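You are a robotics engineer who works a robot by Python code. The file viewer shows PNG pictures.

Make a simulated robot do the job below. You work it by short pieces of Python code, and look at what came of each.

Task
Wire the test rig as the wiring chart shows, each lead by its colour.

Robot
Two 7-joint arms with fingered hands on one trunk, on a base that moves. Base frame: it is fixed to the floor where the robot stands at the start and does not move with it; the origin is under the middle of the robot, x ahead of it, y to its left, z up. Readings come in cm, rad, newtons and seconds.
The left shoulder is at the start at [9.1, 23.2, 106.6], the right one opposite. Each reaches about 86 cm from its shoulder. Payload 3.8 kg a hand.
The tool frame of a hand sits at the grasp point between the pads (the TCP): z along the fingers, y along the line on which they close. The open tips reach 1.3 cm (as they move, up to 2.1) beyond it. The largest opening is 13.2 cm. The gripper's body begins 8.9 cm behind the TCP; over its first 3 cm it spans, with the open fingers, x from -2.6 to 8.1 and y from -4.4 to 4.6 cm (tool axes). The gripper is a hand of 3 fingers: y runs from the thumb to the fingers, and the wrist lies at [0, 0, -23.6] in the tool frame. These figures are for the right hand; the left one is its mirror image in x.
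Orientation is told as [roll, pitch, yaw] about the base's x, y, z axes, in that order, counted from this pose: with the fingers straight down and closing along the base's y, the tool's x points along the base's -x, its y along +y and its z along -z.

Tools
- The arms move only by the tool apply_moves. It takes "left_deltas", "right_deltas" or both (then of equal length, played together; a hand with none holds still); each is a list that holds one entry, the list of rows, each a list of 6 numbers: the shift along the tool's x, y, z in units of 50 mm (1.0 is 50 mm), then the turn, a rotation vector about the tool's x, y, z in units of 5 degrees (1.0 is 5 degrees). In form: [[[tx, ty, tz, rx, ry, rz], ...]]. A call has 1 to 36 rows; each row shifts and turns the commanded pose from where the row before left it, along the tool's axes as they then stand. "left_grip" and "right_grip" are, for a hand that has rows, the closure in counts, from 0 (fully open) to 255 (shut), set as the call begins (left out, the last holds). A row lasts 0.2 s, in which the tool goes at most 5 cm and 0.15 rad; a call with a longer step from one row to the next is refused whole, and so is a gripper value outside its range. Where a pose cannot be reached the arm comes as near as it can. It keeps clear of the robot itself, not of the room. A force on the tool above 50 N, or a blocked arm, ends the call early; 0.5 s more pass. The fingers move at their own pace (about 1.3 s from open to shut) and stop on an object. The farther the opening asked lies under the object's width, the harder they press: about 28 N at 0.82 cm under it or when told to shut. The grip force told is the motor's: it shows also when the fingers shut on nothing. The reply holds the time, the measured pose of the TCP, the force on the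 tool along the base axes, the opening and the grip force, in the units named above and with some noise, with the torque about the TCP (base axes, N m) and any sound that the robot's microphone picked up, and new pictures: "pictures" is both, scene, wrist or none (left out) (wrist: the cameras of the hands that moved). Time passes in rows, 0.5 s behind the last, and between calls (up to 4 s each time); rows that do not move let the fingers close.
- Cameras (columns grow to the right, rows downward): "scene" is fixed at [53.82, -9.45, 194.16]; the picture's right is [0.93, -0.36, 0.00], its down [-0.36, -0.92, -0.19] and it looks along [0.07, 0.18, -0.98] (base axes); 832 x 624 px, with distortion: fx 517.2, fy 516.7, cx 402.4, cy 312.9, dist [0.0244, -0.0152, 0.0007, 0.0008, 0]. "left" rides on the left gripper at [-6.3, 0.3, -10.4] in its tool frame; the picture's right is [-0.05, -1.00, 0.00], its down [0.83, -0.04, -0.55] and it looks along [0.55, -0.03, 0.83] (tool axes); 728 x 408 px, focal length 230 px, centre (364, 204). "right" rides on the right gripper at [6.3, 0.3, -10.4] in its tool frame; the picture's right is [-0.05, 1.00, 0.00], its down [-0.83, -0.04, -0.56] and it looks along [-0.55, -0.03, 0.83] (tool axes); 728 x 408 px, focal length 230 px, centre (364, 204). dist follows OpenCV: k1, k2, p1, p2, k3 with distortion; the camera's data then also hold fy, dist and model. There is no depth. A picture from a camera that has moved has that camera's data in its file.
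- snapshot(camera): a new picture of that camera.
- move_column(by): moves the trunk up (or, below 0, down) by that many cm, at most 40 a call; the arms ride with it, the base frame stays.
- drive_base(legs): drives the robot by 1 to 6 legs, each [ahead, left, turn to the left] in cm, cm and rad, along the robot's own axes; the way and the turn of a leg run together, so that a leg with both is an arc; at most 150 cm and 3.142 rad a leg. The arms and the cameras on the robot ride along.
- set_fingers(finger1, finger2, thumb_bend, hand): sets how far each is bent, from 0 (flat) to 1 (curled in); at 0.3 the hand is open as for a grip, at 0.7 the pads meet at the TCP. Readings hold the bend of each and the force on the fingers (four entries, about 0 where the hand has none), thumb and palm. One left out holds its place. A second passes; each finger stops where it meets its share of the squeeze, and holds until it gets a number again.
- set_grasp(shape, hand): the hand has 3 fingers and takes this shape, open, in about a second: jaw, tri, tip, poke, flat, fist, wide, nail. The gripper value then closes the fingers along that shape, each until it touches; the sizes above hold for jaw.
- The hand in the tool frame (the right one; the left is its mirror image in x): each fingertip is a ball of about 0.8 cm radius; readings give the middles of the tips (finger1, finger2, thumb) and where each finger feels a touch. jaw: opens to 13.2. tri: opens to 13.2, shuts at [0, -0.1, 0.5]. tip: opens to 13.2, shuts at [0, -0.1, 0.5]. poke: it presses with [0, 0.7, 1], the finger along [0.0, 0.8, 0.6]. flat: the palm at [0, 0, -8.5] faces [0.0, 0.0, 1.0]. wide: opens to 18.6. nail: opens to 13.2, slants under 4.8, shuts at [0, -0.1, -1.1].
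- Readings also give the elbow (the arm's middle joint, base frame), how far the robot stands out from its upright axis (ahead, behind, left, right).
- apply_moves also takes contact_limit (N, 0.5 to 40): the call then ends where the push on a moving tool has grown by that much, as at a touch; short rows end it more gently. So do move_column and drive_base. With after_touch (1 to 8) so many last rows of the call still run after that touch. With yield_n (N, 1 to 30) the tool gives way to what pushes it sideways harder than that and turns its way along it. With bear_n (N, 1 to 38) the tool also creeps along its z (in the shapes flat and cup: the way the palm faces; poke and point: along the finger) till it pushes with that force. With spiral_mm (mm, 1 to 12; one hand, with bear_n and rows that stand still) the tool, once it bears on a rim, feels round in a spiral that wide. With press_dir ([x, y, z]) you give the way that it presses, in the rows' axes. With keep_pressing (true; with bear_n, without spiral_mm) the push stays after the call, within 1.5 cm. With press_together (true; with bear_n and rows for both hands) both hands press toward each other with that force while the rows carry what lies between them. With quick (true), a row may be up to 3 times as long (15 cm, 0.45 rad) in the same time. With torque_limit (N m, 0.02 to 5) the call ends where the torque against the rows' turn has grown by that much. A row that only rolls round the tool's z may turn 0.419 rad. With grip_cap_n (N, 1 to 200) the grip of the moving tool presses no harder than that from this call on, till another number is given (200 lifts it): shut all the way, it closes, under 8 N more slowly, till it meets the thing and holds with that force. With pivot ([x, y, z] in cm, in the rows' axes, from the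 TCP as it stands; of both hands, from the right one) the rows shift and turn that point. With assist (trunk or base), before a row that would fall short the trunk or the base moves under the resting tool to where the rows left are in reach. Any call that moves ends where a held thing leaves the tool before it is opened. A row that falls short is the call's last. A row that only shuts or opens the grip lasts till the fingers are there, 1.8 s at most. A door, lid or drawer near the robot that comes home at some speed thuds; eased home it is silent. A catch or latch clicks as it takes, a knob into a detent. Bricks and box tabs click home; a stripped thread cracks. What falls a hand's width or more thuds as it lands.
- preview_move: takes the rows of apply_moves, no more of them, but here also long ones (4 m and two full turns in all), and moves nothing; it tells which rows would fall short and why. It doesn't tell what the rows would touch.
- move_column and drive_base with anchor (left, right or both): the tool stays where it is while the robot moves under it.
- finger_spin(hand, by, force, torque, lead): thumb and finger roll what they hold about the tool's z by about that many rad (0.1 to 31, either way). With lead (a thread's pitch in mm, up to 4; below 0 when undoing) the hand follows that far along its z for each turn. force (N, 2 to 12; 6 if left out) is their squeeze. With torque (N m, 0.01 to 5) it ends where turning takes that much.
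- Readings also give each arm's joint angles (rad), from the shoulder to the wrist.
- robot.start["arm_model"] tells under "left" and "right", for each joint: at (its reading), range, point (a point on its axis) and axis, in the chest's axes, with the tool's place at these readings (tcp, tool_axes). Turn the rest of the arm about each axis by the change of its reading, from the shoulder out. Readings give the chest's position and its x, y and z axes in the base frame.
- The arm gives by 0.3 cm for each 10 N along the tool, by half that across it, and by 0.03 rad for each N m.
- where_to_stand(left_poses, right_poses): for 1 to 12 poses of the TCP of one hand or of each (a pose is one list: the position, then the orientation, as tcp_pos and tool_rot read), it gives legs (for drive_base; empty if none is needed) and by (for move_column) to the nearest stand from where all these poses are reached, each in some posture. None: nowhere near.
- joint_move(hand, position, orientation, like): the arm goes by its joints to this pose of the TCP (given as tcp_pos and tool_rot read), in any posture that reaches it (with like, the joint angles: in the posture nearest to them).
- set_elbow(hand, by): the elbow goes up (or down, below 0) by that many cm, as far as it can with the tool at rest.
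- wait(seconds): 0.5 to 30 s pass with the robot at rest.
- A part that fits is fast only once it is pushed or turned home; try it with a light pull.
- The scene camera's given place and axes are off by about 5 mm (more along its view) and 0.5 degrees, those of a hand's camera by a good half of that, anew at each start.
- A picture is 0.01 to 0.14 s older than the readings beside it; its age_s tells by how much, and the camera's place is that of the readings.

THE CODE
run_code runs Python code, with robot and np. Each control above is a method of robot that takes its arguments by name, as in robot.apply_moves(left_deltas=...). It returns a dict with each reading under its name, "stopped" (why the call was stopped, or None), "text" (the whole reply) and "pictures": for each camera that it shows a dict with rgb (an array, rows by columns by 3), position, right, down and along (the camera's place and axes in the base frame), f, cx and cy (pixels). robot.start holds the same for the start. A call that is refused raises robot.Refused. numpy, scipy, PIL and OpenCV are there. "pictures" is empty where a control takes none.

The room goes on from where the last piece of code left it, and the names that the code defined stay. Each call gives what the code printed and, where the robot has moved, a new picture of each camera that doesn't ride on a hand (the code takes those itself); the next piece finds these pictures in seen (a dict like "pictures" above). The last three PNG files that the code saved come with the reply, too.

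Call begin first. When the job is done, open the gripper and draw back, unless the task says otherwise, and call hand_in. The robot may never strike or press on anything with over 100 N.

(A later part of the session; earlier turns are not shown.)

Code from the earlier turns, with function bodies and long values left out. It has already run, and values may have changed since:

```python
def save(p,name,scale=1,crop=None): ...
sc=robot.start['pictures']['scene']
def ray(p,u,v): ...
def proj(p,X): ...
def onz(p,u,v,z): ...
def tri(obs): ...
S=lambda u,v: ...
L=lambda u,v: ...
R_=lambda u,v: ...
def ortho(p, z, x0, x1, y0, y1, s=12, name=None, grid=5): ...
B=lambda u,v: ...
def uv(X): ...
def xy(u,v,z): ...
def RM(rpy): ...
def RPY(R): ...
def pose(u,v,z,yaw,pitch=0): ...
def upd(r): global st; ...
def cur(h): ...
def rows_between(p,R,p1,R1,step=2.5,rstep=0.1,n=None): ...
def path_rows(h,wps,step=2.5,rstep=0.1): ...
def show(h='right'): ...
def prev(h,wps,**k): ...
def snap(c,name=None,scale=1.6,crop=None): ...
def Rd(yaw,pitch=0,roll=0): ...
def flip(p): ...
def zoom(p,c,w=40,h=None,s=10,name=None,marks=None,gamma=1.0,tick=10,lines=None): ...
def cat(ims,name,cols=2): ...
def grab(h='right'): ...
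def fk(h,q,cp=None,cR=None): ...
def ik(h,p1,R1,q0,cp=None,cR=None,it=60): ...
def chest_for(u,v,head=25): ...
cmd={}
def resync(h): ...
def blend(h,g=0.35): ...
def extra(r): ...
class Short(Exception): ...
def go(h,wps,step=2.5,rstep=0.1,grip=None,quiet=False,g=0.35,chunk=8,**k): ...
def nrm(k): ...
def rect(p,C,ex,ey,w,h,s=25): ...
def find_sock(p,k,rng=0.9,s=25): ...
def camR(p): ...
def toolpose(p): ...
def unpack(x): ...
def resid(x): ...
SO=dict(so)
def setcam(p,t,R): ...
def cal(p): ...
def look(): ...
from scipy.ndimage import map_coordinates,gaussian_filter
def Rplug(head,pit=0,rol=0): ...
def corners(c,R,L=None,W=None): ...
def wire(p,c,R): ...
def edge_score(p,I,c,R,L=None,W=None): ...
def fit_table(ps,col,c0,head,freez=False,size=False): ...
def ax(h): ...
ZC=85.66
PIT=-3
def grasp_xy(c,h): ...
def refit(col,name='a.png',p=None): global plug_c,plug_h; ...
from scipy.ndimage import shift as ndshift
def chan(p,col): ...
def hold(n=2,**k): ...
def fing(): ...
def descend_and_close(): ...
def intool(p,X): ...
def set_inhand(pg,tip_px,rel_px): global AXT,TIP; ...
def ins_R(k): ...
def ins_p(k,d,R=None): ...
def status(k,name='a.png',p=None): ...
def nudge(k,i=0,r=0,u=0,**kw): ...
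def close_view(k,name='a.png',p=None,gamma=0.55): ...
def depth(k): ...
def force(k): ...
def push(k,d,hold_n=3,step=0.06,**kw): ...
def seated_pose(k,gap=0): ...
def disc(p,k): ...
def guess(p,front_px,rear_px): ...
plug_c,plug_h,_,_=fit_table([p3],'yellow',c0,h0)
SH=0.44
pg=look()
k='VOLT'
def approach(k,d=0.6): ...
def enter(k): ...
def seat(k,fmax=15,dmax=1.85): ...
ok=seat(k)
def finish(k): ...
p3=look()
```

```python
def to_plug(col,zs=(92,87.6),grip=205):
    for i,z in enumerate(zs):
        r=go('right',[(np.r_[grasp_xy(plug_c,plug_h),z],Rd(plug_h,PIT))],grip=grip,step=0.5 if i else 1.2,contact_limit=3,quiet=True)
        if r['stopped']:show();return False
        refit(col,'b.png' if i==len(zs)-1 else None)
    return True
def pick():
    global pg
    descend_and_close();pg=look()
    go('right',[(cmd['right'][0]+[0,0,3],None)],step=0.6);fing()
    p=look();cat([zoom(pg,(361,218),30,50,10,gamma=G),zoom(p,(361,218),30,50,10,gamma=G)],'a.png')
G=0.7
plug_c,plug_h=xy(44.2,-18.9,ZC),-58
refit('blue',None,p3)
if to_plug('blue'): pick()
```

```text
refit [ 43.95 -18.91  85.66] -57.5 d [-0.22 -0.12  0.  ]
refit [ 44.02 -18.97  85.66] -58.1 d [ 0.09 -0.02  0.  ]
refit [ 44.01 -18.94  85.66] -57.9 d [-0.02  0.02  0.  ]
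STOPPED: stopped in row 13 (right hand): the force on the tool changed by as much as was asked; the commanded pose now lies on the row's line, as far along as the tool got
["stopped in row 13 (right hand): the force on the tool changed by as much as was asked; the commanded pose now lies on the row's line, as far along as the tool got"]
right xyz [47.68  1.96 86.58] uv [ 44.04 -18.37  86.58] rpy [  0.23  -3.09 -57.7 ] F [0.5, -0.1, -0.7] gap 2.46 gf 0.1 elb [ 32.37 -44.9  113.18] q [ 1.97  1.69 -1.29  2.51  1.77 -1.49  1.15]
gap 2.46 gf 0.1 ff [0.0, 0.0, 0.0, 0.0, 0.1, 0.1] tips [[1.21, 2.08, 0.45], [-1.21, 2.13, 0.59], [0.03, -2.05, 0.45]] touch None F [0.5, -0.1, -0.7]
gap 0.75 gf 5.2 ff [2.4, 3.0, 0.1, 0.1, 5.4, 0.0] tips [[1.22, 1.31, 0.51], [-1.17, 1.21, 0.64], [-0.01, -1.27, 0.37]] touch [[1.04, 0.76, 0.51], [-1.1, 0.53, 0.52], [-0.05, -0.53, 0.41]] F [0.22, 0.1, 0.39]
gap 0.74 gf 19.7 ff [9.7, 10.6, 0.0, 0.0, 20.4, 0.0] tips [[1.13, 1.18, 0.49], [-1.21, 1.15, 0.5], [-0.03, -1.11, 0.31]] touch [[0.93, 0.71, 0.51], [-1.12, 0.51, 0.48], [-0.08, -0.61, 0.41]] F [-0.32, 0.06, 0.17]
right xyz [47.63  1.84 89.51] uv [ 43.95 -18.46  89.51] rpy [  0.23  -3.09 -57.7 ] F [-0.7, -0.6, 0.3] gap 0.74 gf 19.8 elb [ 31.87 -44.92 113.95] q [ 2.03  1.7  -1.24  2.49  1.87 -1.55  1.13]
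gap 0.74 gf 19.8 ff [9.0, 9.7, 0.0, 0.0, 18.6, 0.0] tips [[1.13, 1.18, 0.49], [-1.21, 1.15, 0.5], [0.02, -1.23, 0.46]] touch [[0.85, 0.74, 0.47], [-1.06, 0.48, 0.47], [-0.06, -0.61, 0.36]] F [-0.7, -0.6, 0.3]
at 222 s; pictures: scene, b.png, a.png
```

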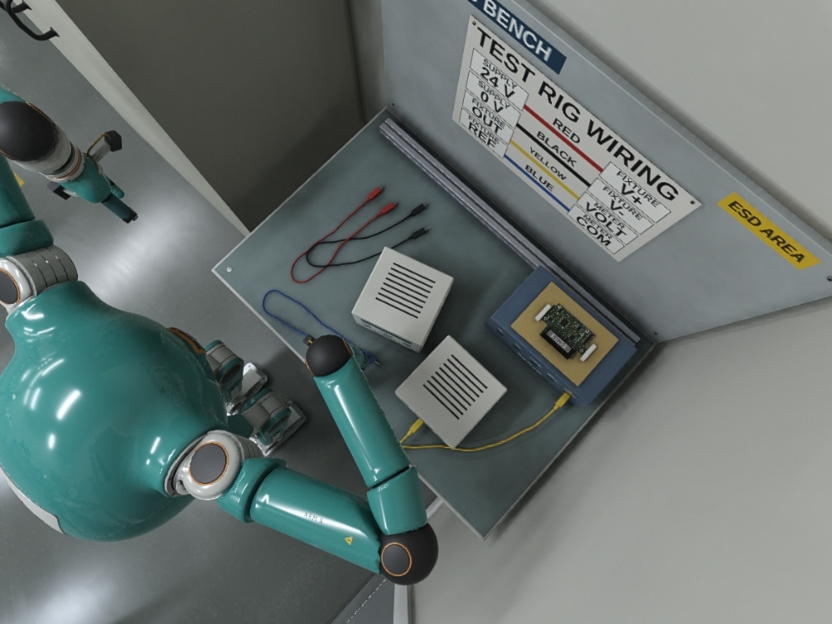

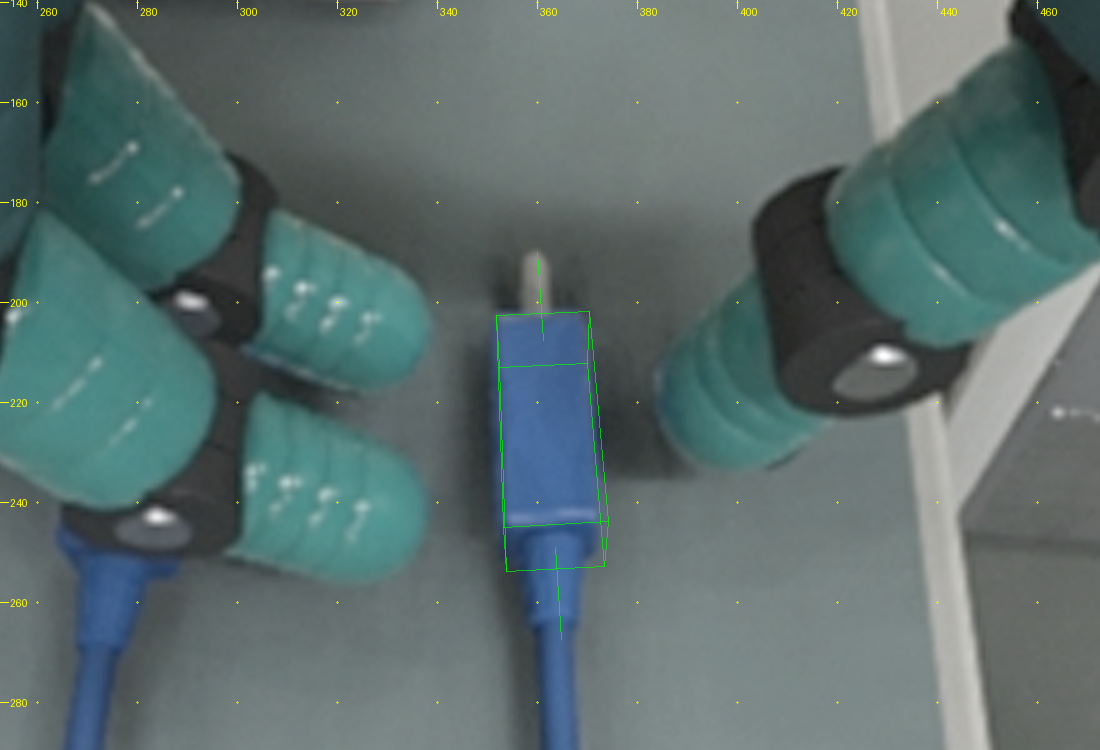

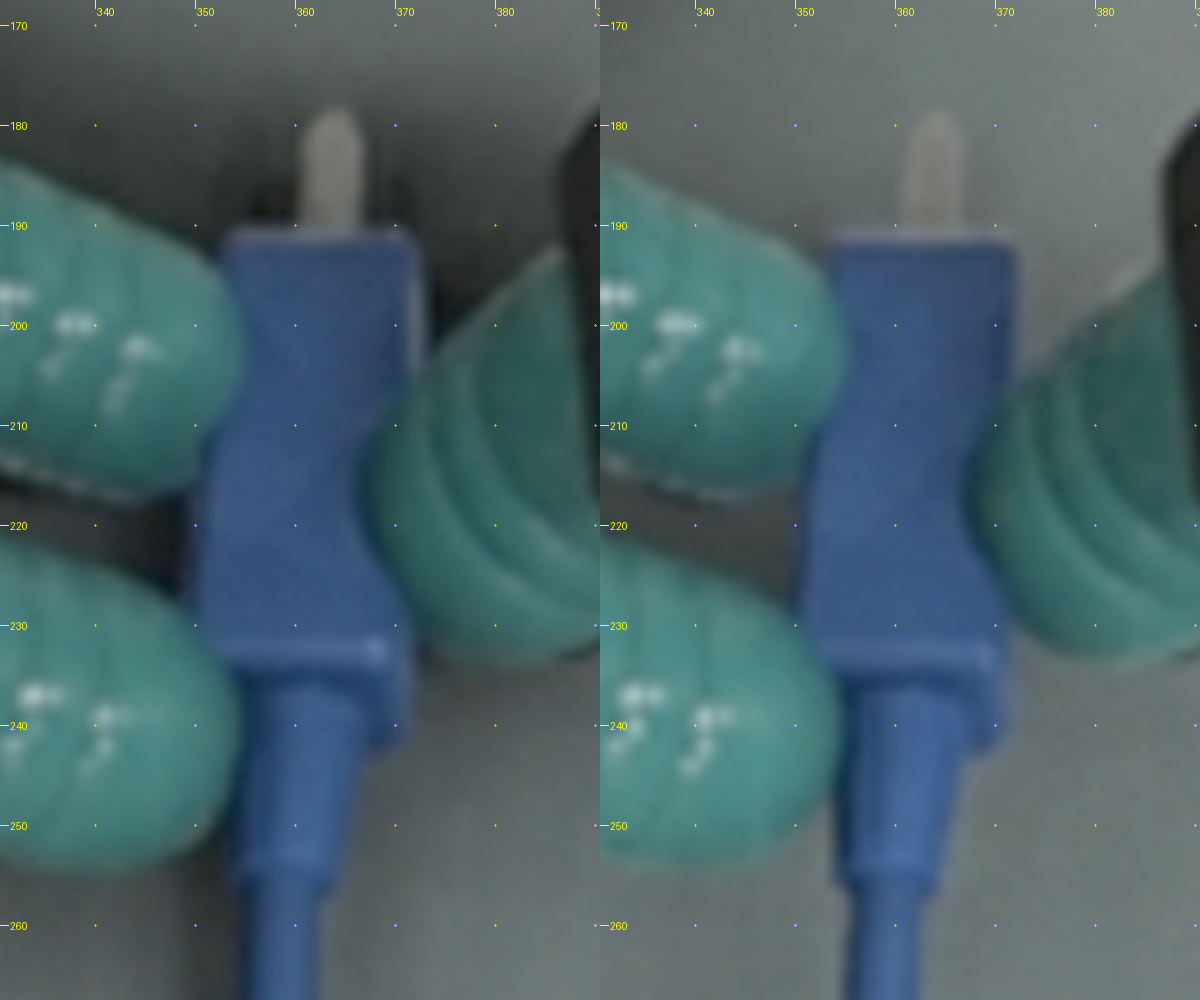

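```python
set_inhand(pg,(364,178.5),(359,255.7))
k='COM';R=ins_R(k);print(np.degrees(RPY(R)),uv(ins_p(k,2)))
go('right',[(xy(44,-20,94),None),(xy(40,-28,95),Rd(-40,-3)),(xy(40,-39.7,95),Rd(0,-3)),(ins_p(k,2.5)+[0,0,4],R)],step=1.2,rstep=0.08)
save(snap('scene'),'b.png',2.5,(230,240,600,560))
go('right',[(ins_p(k,2),R)],step=0.6,contact_limit=3)
fing();p=status(k)
```

```text
TIP [-3.58 -0.36  1.12] AXT [-99.36  -9.96   5.31]
[-0.   -3.06 29.93] [ 41.45 -39.57  90.14]
right xyz [ 53.85 -18.55  94.13] uv [ 40.97 -39.57  94.13] rpy [ 0.17 -2.92 29.74] F [0.2, -0.2, -0.4] gap 0.74 gf 19.3 elb [ 11.28 -46.64 112.64] q [ 2.16  2.37 -1.44  2.2   1.91 -1.64 -1.34]
right xyz [ 54.26 -18.22  90.26] uv [ 41.48 -39.44  90.26] rpy [ 0.11 -2.92 29.79] F [0.7, -0.1, -0.4] gap 0.74 gf 19.7 elb [ 11.06 -46.29 113.32] q [ 2.1   2.37 -1.54  2.23  1.84 -1.51 -1.34]
gap 0.74 gf 19.7 ff [9.1, 10.5, 0.0, 0.1, 19.4, 0.0] tips [[1.13, 1.18, 0.49], [-1.16, 1.08, 0.5], [0.02, -1.23, 0.46]] touch [[0.91, 0.73, 0.48], [-1.09, 0.49, 0.56], [-0.1, -0.58, 0.42]] F [0.7, -0.1, -0.4]
tip rel socket (in,right,up) [-1.99 -0.04  0.06]
   COM 0.97 seen offset right,up [-0.06  0.09]
at 231 s; pictures: scene, b.png, a.png
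```

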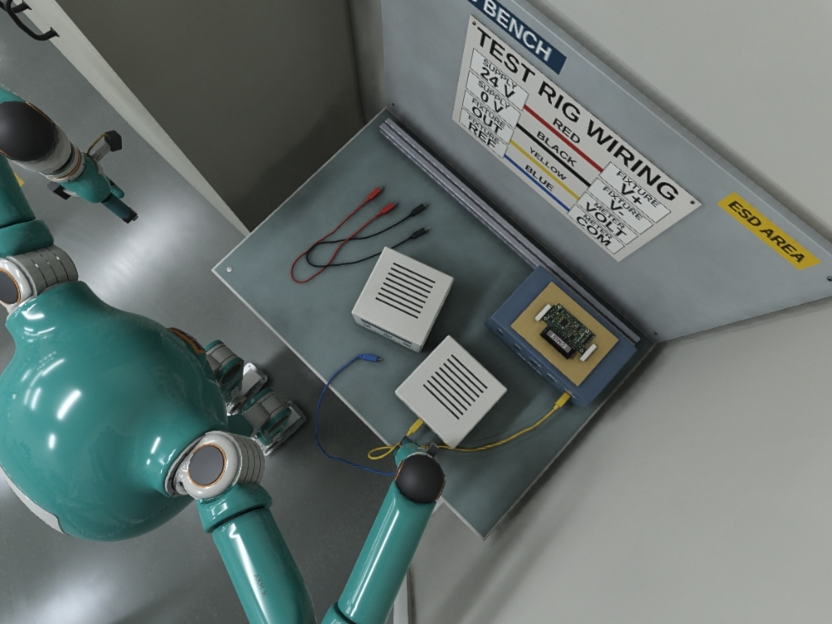

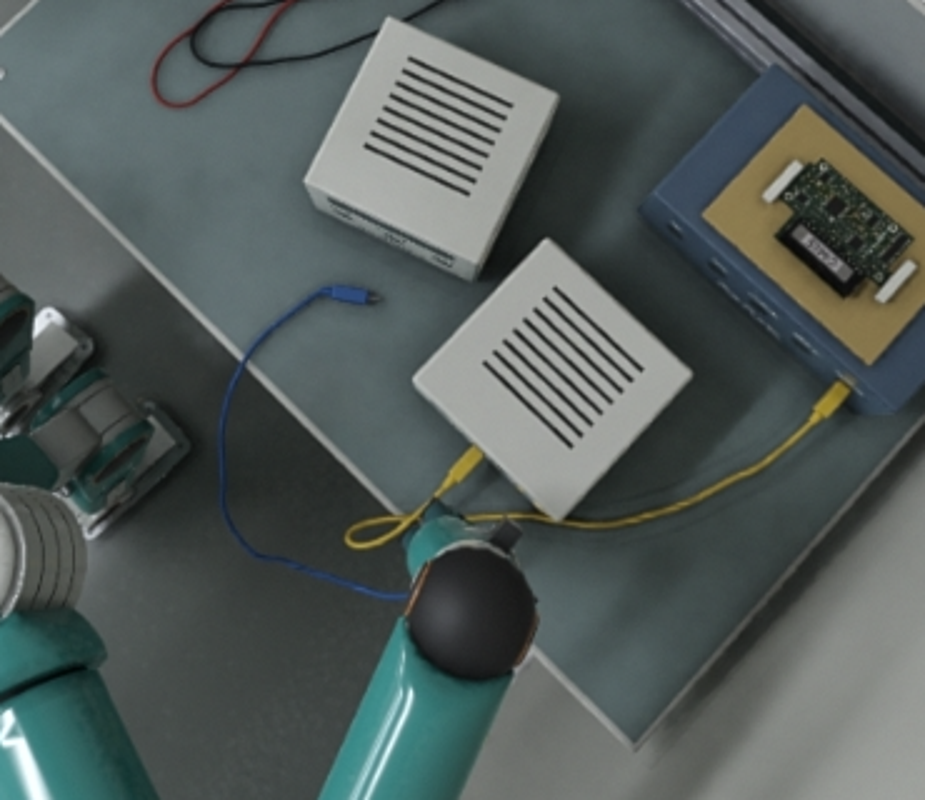

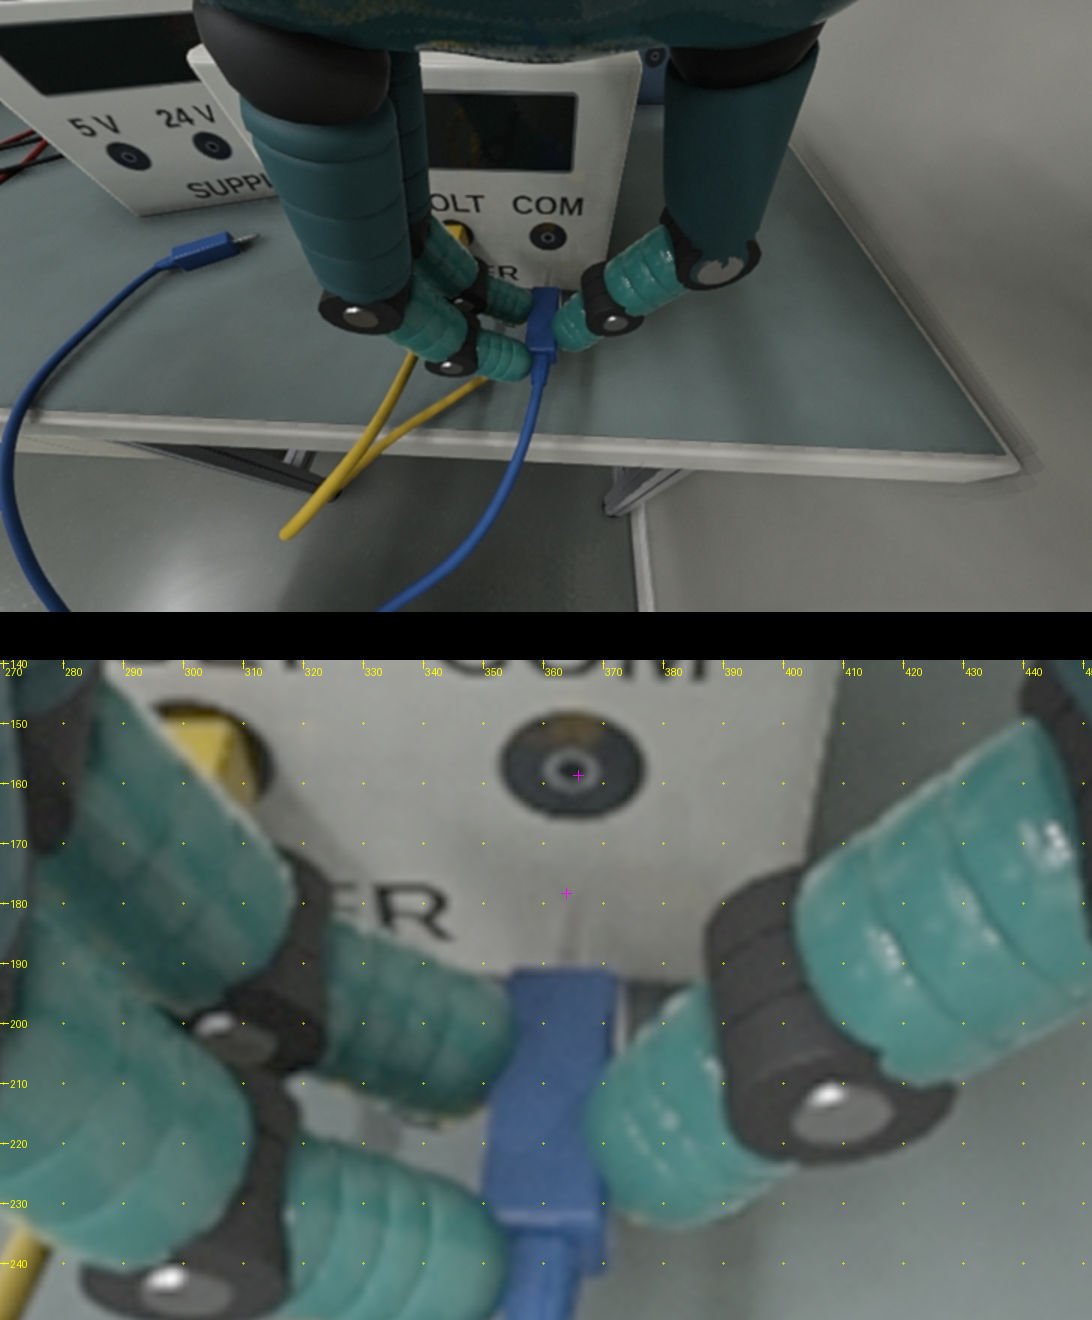

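```python
cat([zoom(pg,(361,218),30,50,10,gamma=G),zoom(p,(361,218),30,50,10,gamma=1.2)],'a.png')
```

```text
at 231 s; pictures: a.png
```

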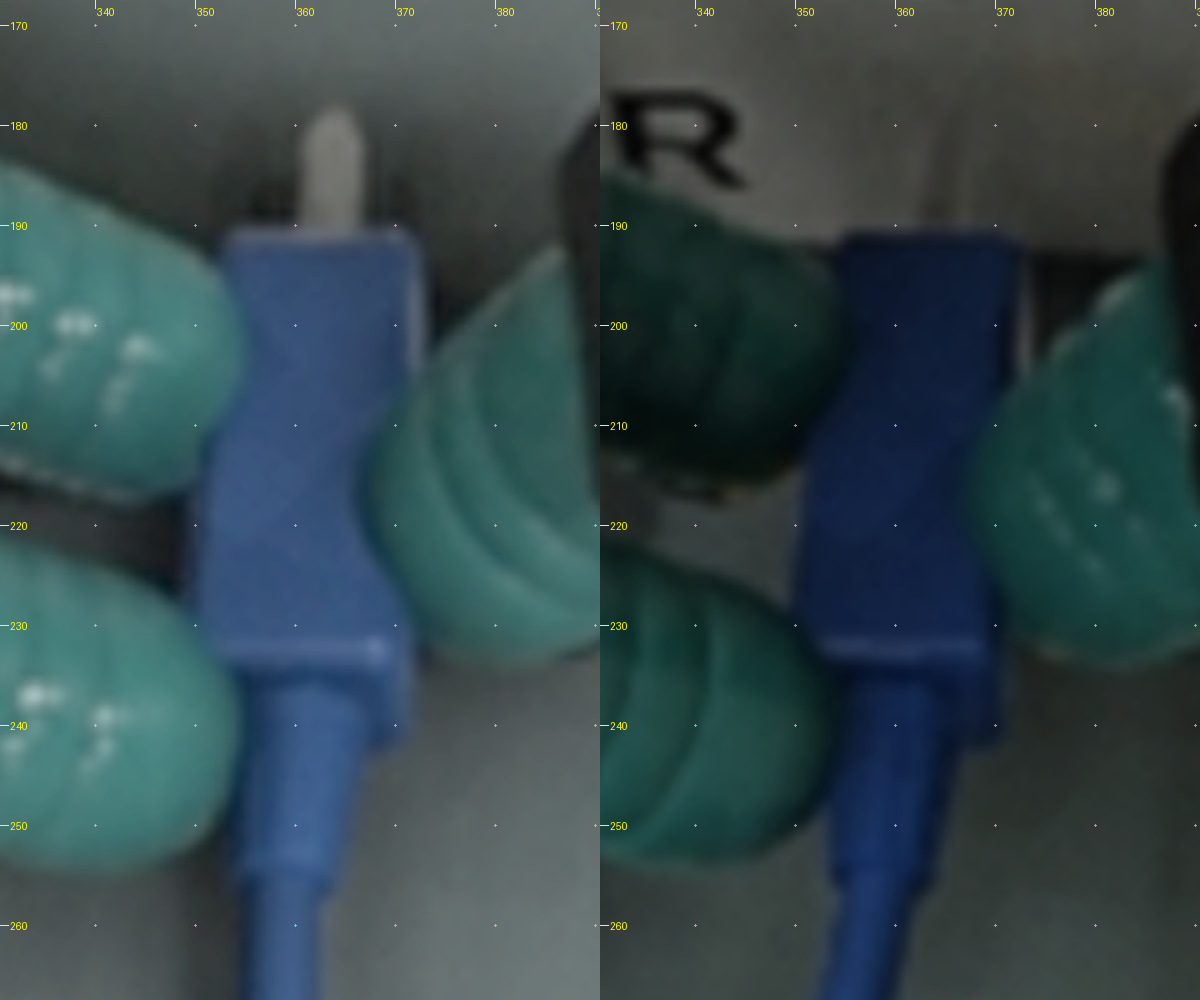

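```python
set_inhand(pg,(365.2,178.5),(358.6,255.5))
R=ins_R(k);go('right',[(ins_p(k,1.8),R)],quiet=True)
enter(k);fing()
```

```text
TIP [-3.58 -0.44  1.12] AXT [-99.16 -11.8    5.3 ]
approach 0.93 need right,up [-0.09 -0.  ] in -0.61
STOPPED: stopped in row 17 (right hand): the force on the tool changed by as much as was asked; the commanded pose now lies on the row's line, as far along as the tool got
["stopped in row 17 (right hand): the force on the tool changed by as much as was asked; the commanded pose now lies on the row's line, as far along as the tool got"]
depth [ 0.52 -0.05 -0.03] [-0.99 -0.23 -0.8 ]
gap 0.73 gf 27.7 ff [13.4, 12.7, 0.1, 0.1, 25.3, 0.1] tips [[1.13, 1.18, 0.49], [-1.16, 1.08, 0.5], [-0.01, -1.12, 0.39]] touch [[0.9, 0.7, 0.47], [-1.11, 0.5, 0.49], [-0.08, -0.6, 0.42]] F [-1.0, -0.2, -0.8]
at 237 s; pictures: scene, a.png
```

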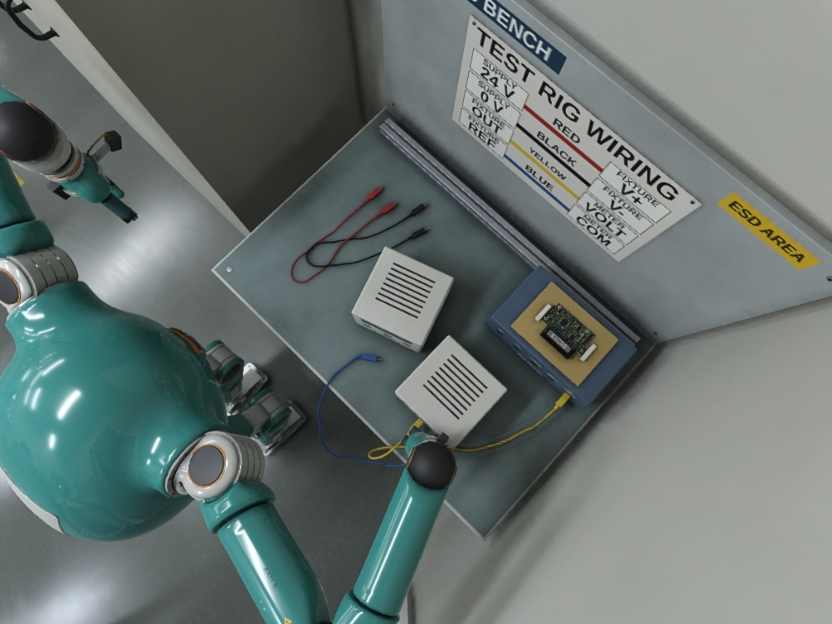

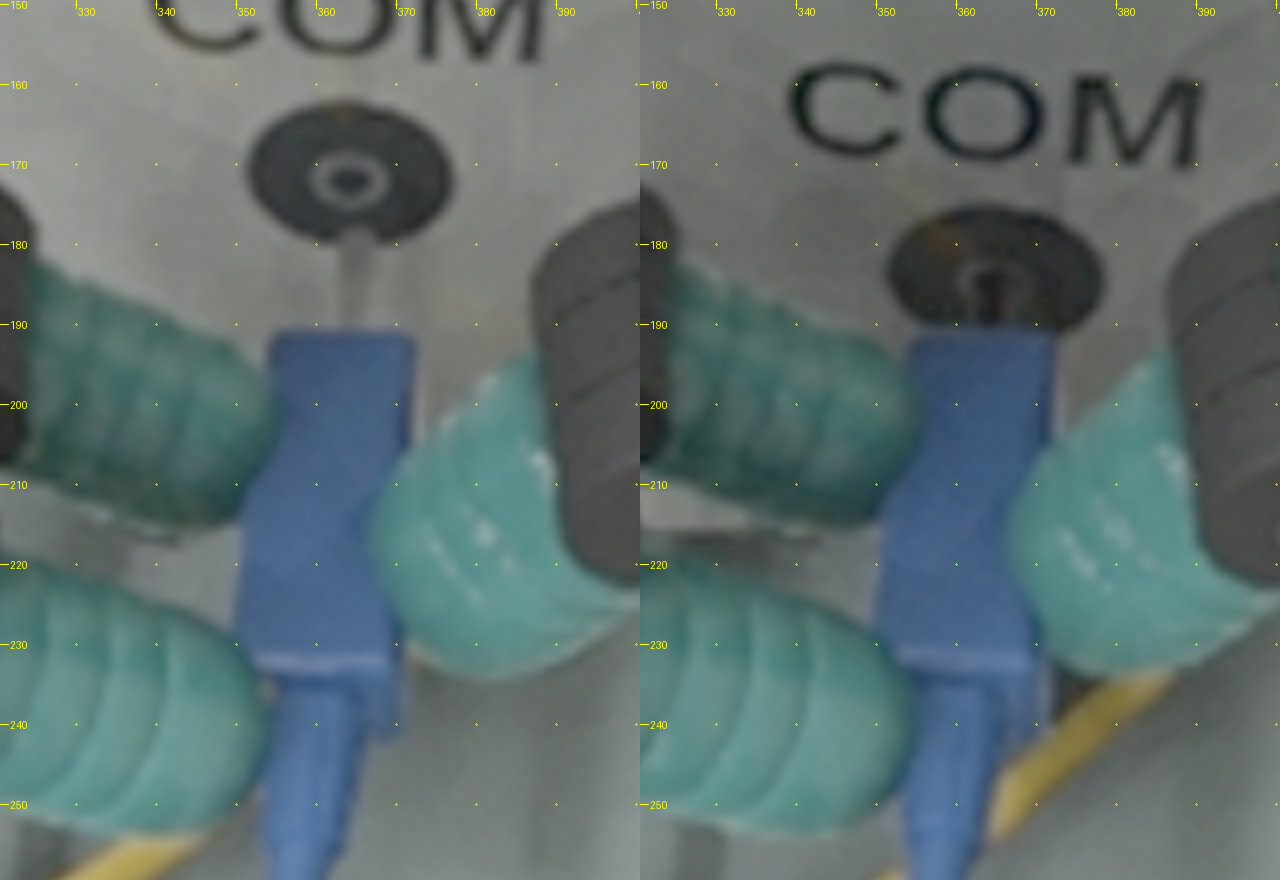

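```python
def finish(k,grip=215):
    push(k,0.12)
    push(k,-0.45)
    for i in range(6):
        if force(k)[0]>1.5:break
        push(k,-0.09)
    push(k,0.5);push(k,-0.33)
    pa=look()
    hold(3,right_grip=grip);fing()
    go('right',[(cmd['right'][0]+[0,0,2.0]-0.4*nrm(k)[0],None)],step=0.4,quiet=True,contact_limit=4)
    p1=look();c_,R_p=seated_pose(k)
    cat([zoom(pa,(361,215),35,55,8,gamma=0.55),zoom(p1,proj(p1,c_)[0],35,55,8,gamma=0.55,lines=wire(p1,c_,R_p)+disc(p1,k))],'a.png')
ok=seat(k);print(ok)
if ok: finish(k)
else: close_view(k)
```

```text
depth [ 0.69 -0.09  0.07] cmd 0.72 F [-4.2  -0.79 -0.66] T [-0.01, 0.02, 0.02] ff [14.1, 12.6, 0.0, 0.1, 25.2, 0.0] [[0.97, 0.76, 0.53], [-1.07, 0.52, 0.5], [-0.09, -0.54, 0.4]]
depth [ 0.71 -0.13 -0.04] cmd 0.92 F [-2.9  -0.23 -0.84] T [-0.02, 0.06, -0.01] ff [13.9, 12.8, 0.0, 0.0, 25.1, 0.0] [[0.86, 0.72, 0.5], [-1.16, 0.54, 0.42], [-0.09, -0.57, 0.44]]
depth [ 0.95  0.01 -0.04] cmd 1.12 F [-6.02 -1.18 -0.07] T [0.0, 0.04, 0.03] ff [14.8, 13.1, 0.1, 0.0, 25.2, 0.0] [[0.97, 0.64, 0.47], [-1.15, 0.54, 0.49], [-0.11, -0.58, 0.4]]
depth [ 0.95 -0.02 -0.02] cmd 1.32 F [-7.48 -1.48 -0.09] T [-0.01, 0.07, 0.08] ff [15.2, 13.6, 0.0, 0.0, 25.1, 0.0] [[0.89, 0.68, 0.56], [-1.08, 0.42, 0.48], [-0.11, -0.52, 0.39]]
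depth [ 1.01 -0.05 -0.02] cmd 1.52 F [-10.01  -0.84  -0.54] T [0.0, 0.1, 0.01] ff [15.7, 13.2, 0.0, 0.0, 25.5, 0.1] [[0.92, 0.73, 0.45], [-1.1, 0.55, 0.55], [-0.07, -0.65, 0.38]]
depth [ 1.19  0.06 -0.06] cmd 1.72 F [-12.77  -0.85  -1.02] T [-0.01, 0.08, 0.03] ff [16.3, 13.6, 0.0, 0.0, 25.4, 0.1] [[0.86, 0.64, 0.5], [-1.14, 0.49, 0.52], [-0.09, -0.6, 0.41]]
depth [ 1.36 -0.03  0.06] cmd 1.92 F [-12.95  -1.28  -1.96] T [-0.04, 0.09, 0.06] ff [16.1, 13.5, 0.0, 0.0, 25.1, 0.0] [[0.89, 0.74, 0.54], [-1.17, 0.49, 0.53], [-0.13, -0.64, 0.5]]
['heard: snap']
depth [1.5  0.04 0.06] cmd 2.12 F [-13.22  -2.24  -1.72] T [-0.02, 0.09, 0.04] ff [16.5, 13.9, 0.0, 0.0, 25.0, 0.0] [[0.93, 0.7, 0.41], [-1.12, 0.49, 0.51], [-0.1, -0.5, 0.41]]
True
depth [1.57 0.12 0.02] cmd 2.24 F [-14.11  -2.39  -1.54] T [-0.01, 0.09, 0.02] ff [16.6, 13.9, 0.0, 0.0, 25.1, 0.0] [[0.92, 0.71, 0.51], [-1.13, 0.47, 0.43], [-0.04, -0.66, 0.41]]
depth [1.53 0.04 0.07] cmd 1.79 F [-5.28 -1.56 -2.65] T [0.01, 0.04, 0.01] ff [14.7, 13.7, 0.0, 0.1, 24.8, 0.1] [[0.86, 0.73, 0.56], [-1.14, 0.5, 0.53], [-0.08, -0.62, 0.37]]
depth [1.52 0.03 0.07] cmd 1.7 F [-4.21 -0.53 -2.44] T [0.0, 0.06, 0.03] ff [14.5, 13.2, 0.1, 0.0, 25.4, 0.0] [[0.93, 0.72, 0.52], [-1.11, 0.49, 0.45], [-0.06, -0.62, 0.34]]
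depth [1.51 0.03 0.07] cmd 1.61 F [-2.81 -1.75 -2.37] T [-0.03, 0.01, 0.08] ff [14.2, 13.6, 0.1, 0.0, 24.7, 0.0] [[0.93, 0.7, 0.48], [-1.01, 0.5, 0.48], [-0.23, -0.55, 0.38]]
depth [1.5  0.03 0.07] cmd 1.52 F [-1.07 -0.52 -2.97] T [-0.01, 0.04, 0.01] ff [13.9, 13.2, 0.0, 0.1, 25.1, 0.0] [[0.91, 0.76, 0.49], [-1.16, 0.57, 0.49], [-0.17, -0.61, 0.38]]
depth [1.57 0.01 0.01] cmd 1.43 F [ 2.42 -0.45 -3.35] T [-0.03, 0.04, 0.03] ff [13.1, 13.2, 0.1, 0.1, 25.0, 0.1] [[0.82, 0.76, 0.45], [-1.17, 0.55, 0.49], [-0.11, -0.63, 0.41]]
depth [ 1.53 -0.11  0.  ] cmd 1.93 F [-9.12 -0.78 -1.71] T [0.01, 0.07, 0.03] ff [16.9, 13.9, 0.0, 0.0, 27.0, 0.0] [[0.88, 0.69, 0.48], [-1.08, 0.48, 0.45], [-0.12, -0.64, 0.38]]
depth [ 1.5  -0.12  0.02] cmd 1.6 F [-3.78 -0.62 -3.09] T [-0.04, 0.05, 0.04] ff [15.0, 14.1, 0.0, 0.0, 26.5, 0.0] [[0.95, 0.78, 0.42], [-1.11, 0.55, 0.48], [-0.16, -0.59, 0.43]]
gap 2.08 gf 0.0 ff [0.1, 0.1, 0.0, 0.0, 0.1, 0.1] tips [[1.17, 1.9, 0.45], [-1.22, 1.74, 0.48], [0.01, -1.85, 0.43]] touch None F [-0.44, -0.09, -0.31]
at 265 s; pictures: scene, a.png
```

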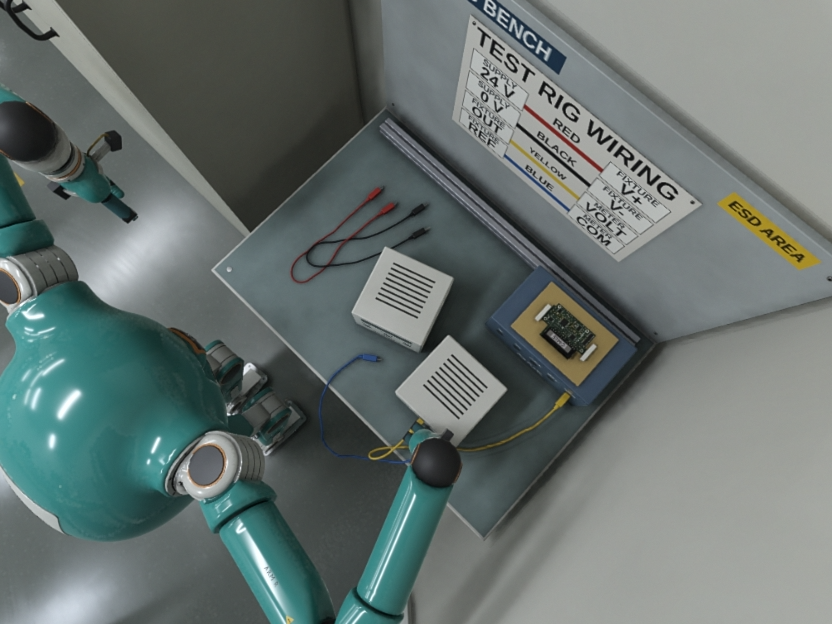

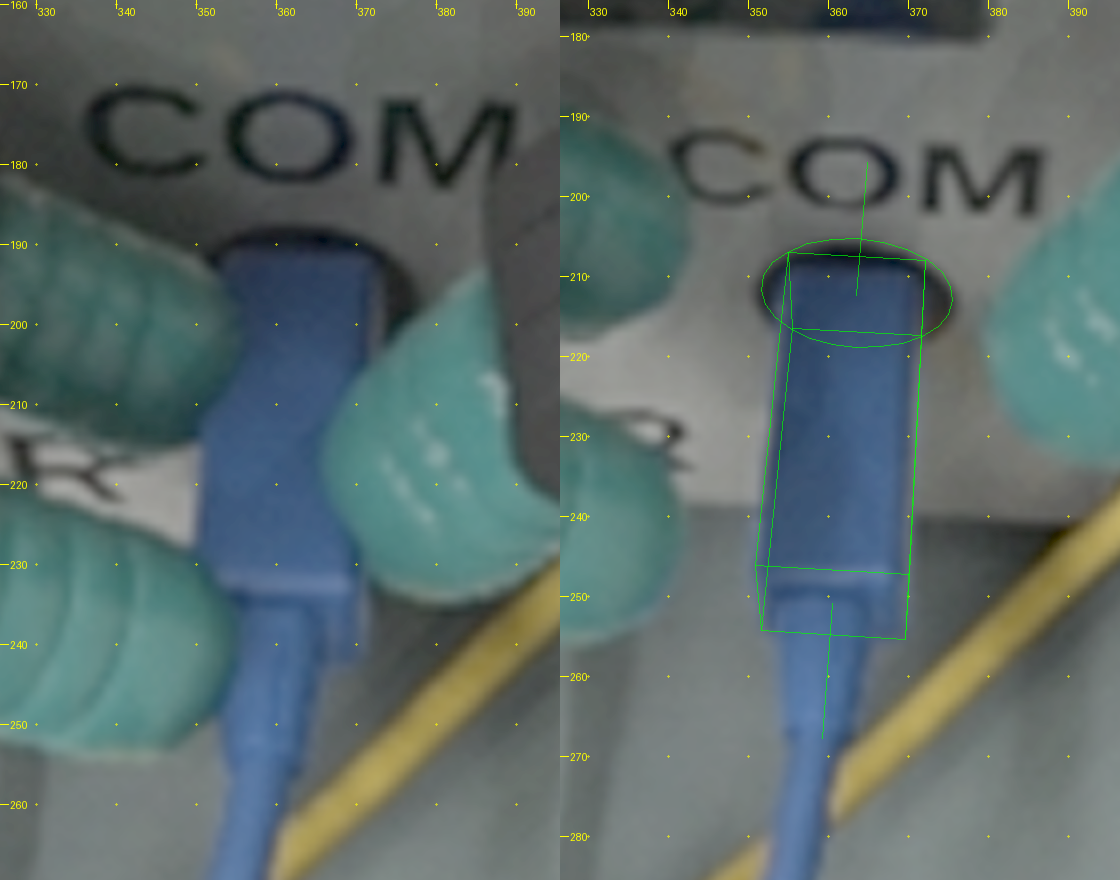

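```python
go('right',[(cmd['right'][0]+[0,0,4.0]-1.5*nrm(k)[0],None),(xy(43,-30,101),Rd(0,-3)),(xy(46,-19,101),Rd(-30,-3))],step=1.5,grip=205)
p3=look();save(p3,'b.png',1.5)
print(uv(onz(seen['scene'] if 'seen' in globals() else sc,369,357,ZC)))
```

```text
right xyz [ 49.7    2.24 100.97] uv [ 45.99 -18.97 100.97] rpy [  0.17  -3.21 -29.79] F [0.3, -0.4, 0.0] gap 2.63 gf 0.1 elb [ 31.87 -43.74 116.96] q [ 2.31  1.68 -1.16  2.25  2.12 -1.81  0.55]
[ 48.19 -18.33  85.66]
at 269 s; pictures: scene, b.png
```

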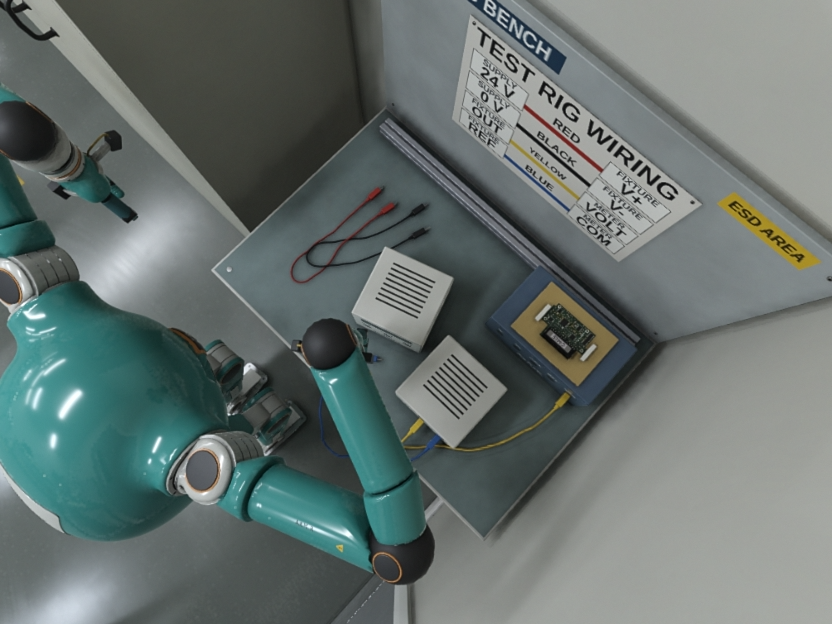

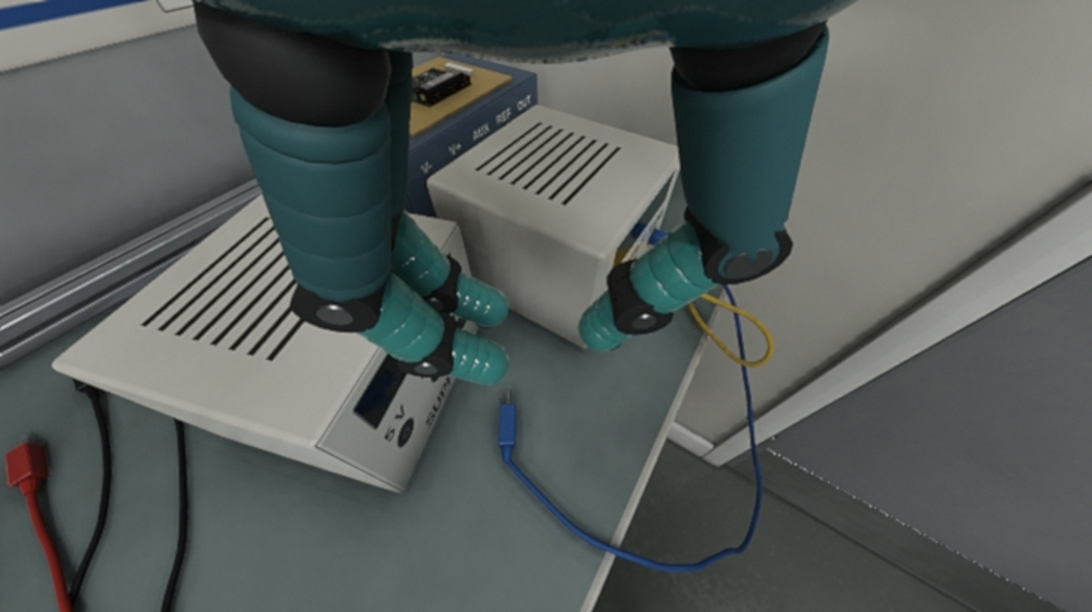

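```python
c0,h0=guess(p3,(507/1.5,410/1.5),(507/1.5,446/1.5));plug_c,plug_h,_,_=fit_table([p3],'blue',c0,h0);print(uv(plug_c),plug_h)
def tool_pt(px,xplane):
    o,d=ray(p3,*px);o=intool(p3,o);d=p3['Rt'].T@d;return o+d*(xplane-o[0])/d[0]
print('knuckle centre',tool_pt((337/1.5,315/1.5),2.15),'outer',tool_pt((293/1.5,297/1.5),1.2),tool_pt((293/1.5,297/1.5),2.0),'prox top',tool_pt((232/1.5,95/1.5),1.2))
n,rt=nrm('24V');t=np.r_[grasp_xy(plug_c,plug_h),86.5];R=Rd(plug_h,PIT)
print('tcp to face',(SO['24V']-t)@n,'n in tool',R.T@n)
zoom(p3,proj(p3,plug_c)[0],35,35,8,'a.png',lines=wire(p3,plug_c,Rplug(plug_h)))
```

```text
[ 48.83 -18.71  85.66] -30.918177323625553
knuckle centre [ 2.15  4.46 -4.46] outer [ 1.2   6.05 -3.88] [ 2.    5.13 -4.96] prox top [ 1.2   4.15 -8.45]
tcp to face 5.797125575357703 n in tool [-0.29  0.96  0.02]
at 269 s; pictures: a.png
```

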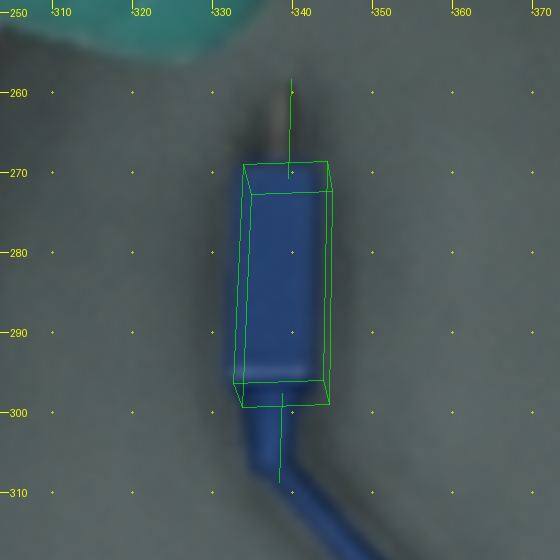

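```python
ROLL=3;LAT=-0.12
def grasp_xy(c,h): return (c-SH*ax(h)+LAT*ax(h+90))[:2]
def to_plug(col,zs=(92,87.6),grip=205):
    for i,z in enumerate(zs):
        r=go('right',[(np.r_[grasp_xy(plug_c,plug_h),z],Rd(plug_h,PIT,ROLL))],grip=grip,step=0.4 if i else 0.8,contact_limit=3,quiet=True)
        if r['stopped']:show();fing();return False
        refit(col,'b.png' if i==len(zs)-1 else None)
    return True
def descend_and_close():
    go('right',[(np.r_[grasp_xy(plug_c,plug_h),87.0],Rd(plug_h,PIT,ROLL))],step=0.3,quiet=True)
    r=go('right',[(cmd['right'][0]-[0,0,0.9],None)],step=0.06,contact_limit=2.5)
    fing()
    if cur('right')[0][2]>86.72: raise RuntimeError('stopped high')
    hold(1,right_grip=255,grip_cap_n=5);fing()
    hold(3,right_grip=255,grip_cap_n=200);fing()
SH=0.40
hold(2,right_grip=213)
go('right',[(np.r_[grasp_xy(plug_c,plug_h)-0.5*n[:2],101],Rd(plug_h,PIT,ROLL))],quiet=True)
print(to_plug('blue',grip=213));fing()
```

```text
refit [ 48.86 -18.69  85.66] -31.4 d [0.02 0.03 0.  ]
refit [ 48.93 -18.77  85.66] -32.4 d [ 0.1  -0.04  0.  ]
True
gap 2.2 gf 0.0 ff [0.0, 0.0, 0.0, 0.0, 0.0, 0.0] tips [[1.17, 1.76, 0.51], [-1.15, 1.87, 0.43], [0.0, -1.86, 0.35]] touch None F [-0.4, -0.6, -0.4]
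at 277 s; pictures: scene, b.png
```

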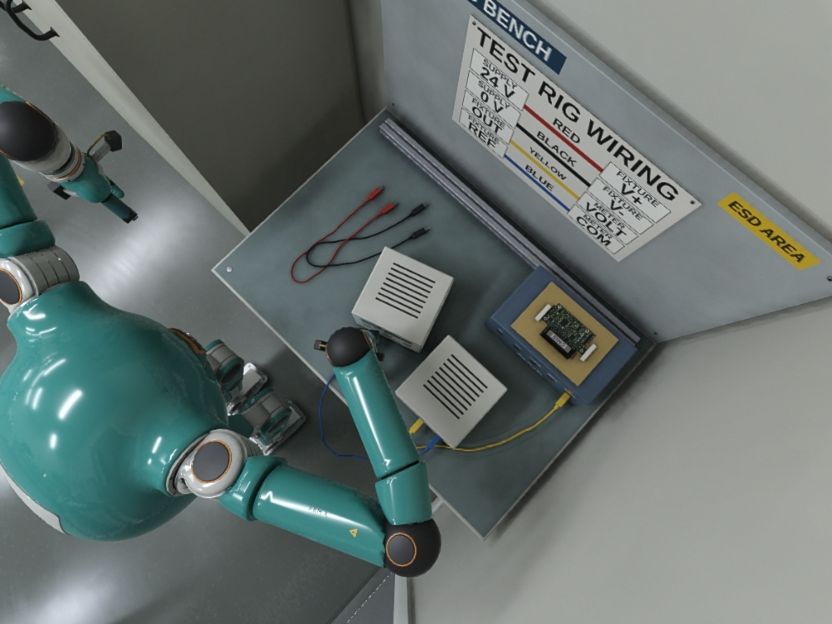

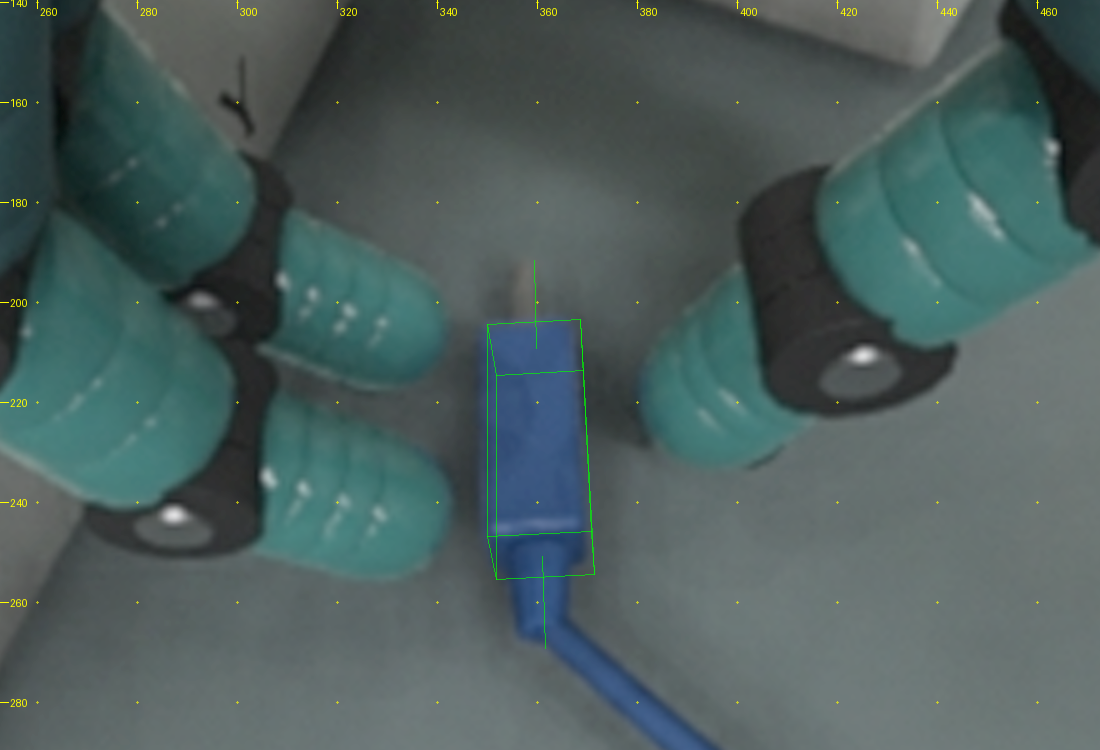

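```python
def chan(p,col):
    a=p['rgb'].astype(float);r,g,b=a[...,0],a[...,1],a[...,2];s=r+g+b+30
    I={'blue':(b-(r+g)/2)/s*3,'yellow':((r+g)/2-b)/s*3,'red':(r-(g+b)/2)/s*3,'black':-np.log(s)}[col]
    if col!='black': I=ndshift(I,(0.0,0.4),order=1,mode='nearest')
    return gaussian_filter(I,0.5)
refit('blue',None)
pick()
```

```text
refit [ 48.99 -18.75  85.66] -31.9 d [0.05 0.04 0.  ]
STOPPED: stopped in row 10 (right hand): the force on the tool changed by as much as was asked; the commanded pose now lies on the row's line, as far along as the tool got
["stopped in row 10 (right hand): the force on the tool changed by as much as was asked; the commanded pose now lies on the row's line, as far along as the tool got"]
right xyz [52.06  3.82 86.53] uv [ 48.8  -18.54  86.53] rpy [  3.09  -3.21 -31.86] F [0.1, -0.7, 0.9] gap 2.05 gf 0.0 elb [ 32.83 -44.5  112.32] q [ 1.96  1.67 -1.28  2.4   1.72 -1.45  0.61]
gap 2.05 gf 0.0 ff [0.1, 0.0, 0.0, 0.0, 1.7, 0.0] tips [[1.17, 1.76, 0.51], [-1.15, 1.87, 0.43], [0.0, -1.86, 0.35]] touch [None, None, [0.44, -2.21, 1.58]] F [0.1, -0.7, 0.9]
gap 0.64 gf 4.9 ff [2.3, 2.2, 0.0, 0.0, 6.1, 0.0] tips [[1.21, 1.19, 0.69], [-1.17, 1.22, 0.58], [-0.06, -1.37, 0.4]] touch [[1.07, 0.44, 0.6], [-1.21, 0.64, 0.63], [0.12, -0.92, 0.76]] F [-0.08, -0.68, 2.37]
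gap 0.65 gf 28.0 ff [13.6, 13.2, 0.0, 0.0, 26.8, 0.0] tips [[1.12, 1.1, 0.52], [-1.23, 1.05, 0.47], [0.03, -1.24, 0.47]] touch [[1.05, 0.57, 0.5], [-1.26, 0.54, 0.55], [0.04, -0.58, 0.44]] F [-0.29, -0.17, 0.51]
right xyz [51.99  3.8  89.64] uv [ 48.72 -18.53  89.64] rpy [  3.27  -3.15 -31.97] F [0.2, 0.2, -0.9] gap 0.65 gf 27.9 elb [ 32.36 -44.52 113.3 ] q [ 2.01  1.68 -1.23  2.38  1.8  -1.52  0.59]
gap 0.65 gf 27.9 ff [13.5, 13.2, 0.1, 0.0, 26.8, 0.1] tips [[1.12, 1.1, 0.52], [-1.23, 1.05, 0.47], [0.03, -1.24, 0.47]] touch [[1.13, 0.64, 0.5], [-1.25, 0.52, 0.55], [0.03, -0.62, 0.4]] F [0.2, 0.2, -0.9]
at 284 s; pictures: scene, a.png
```

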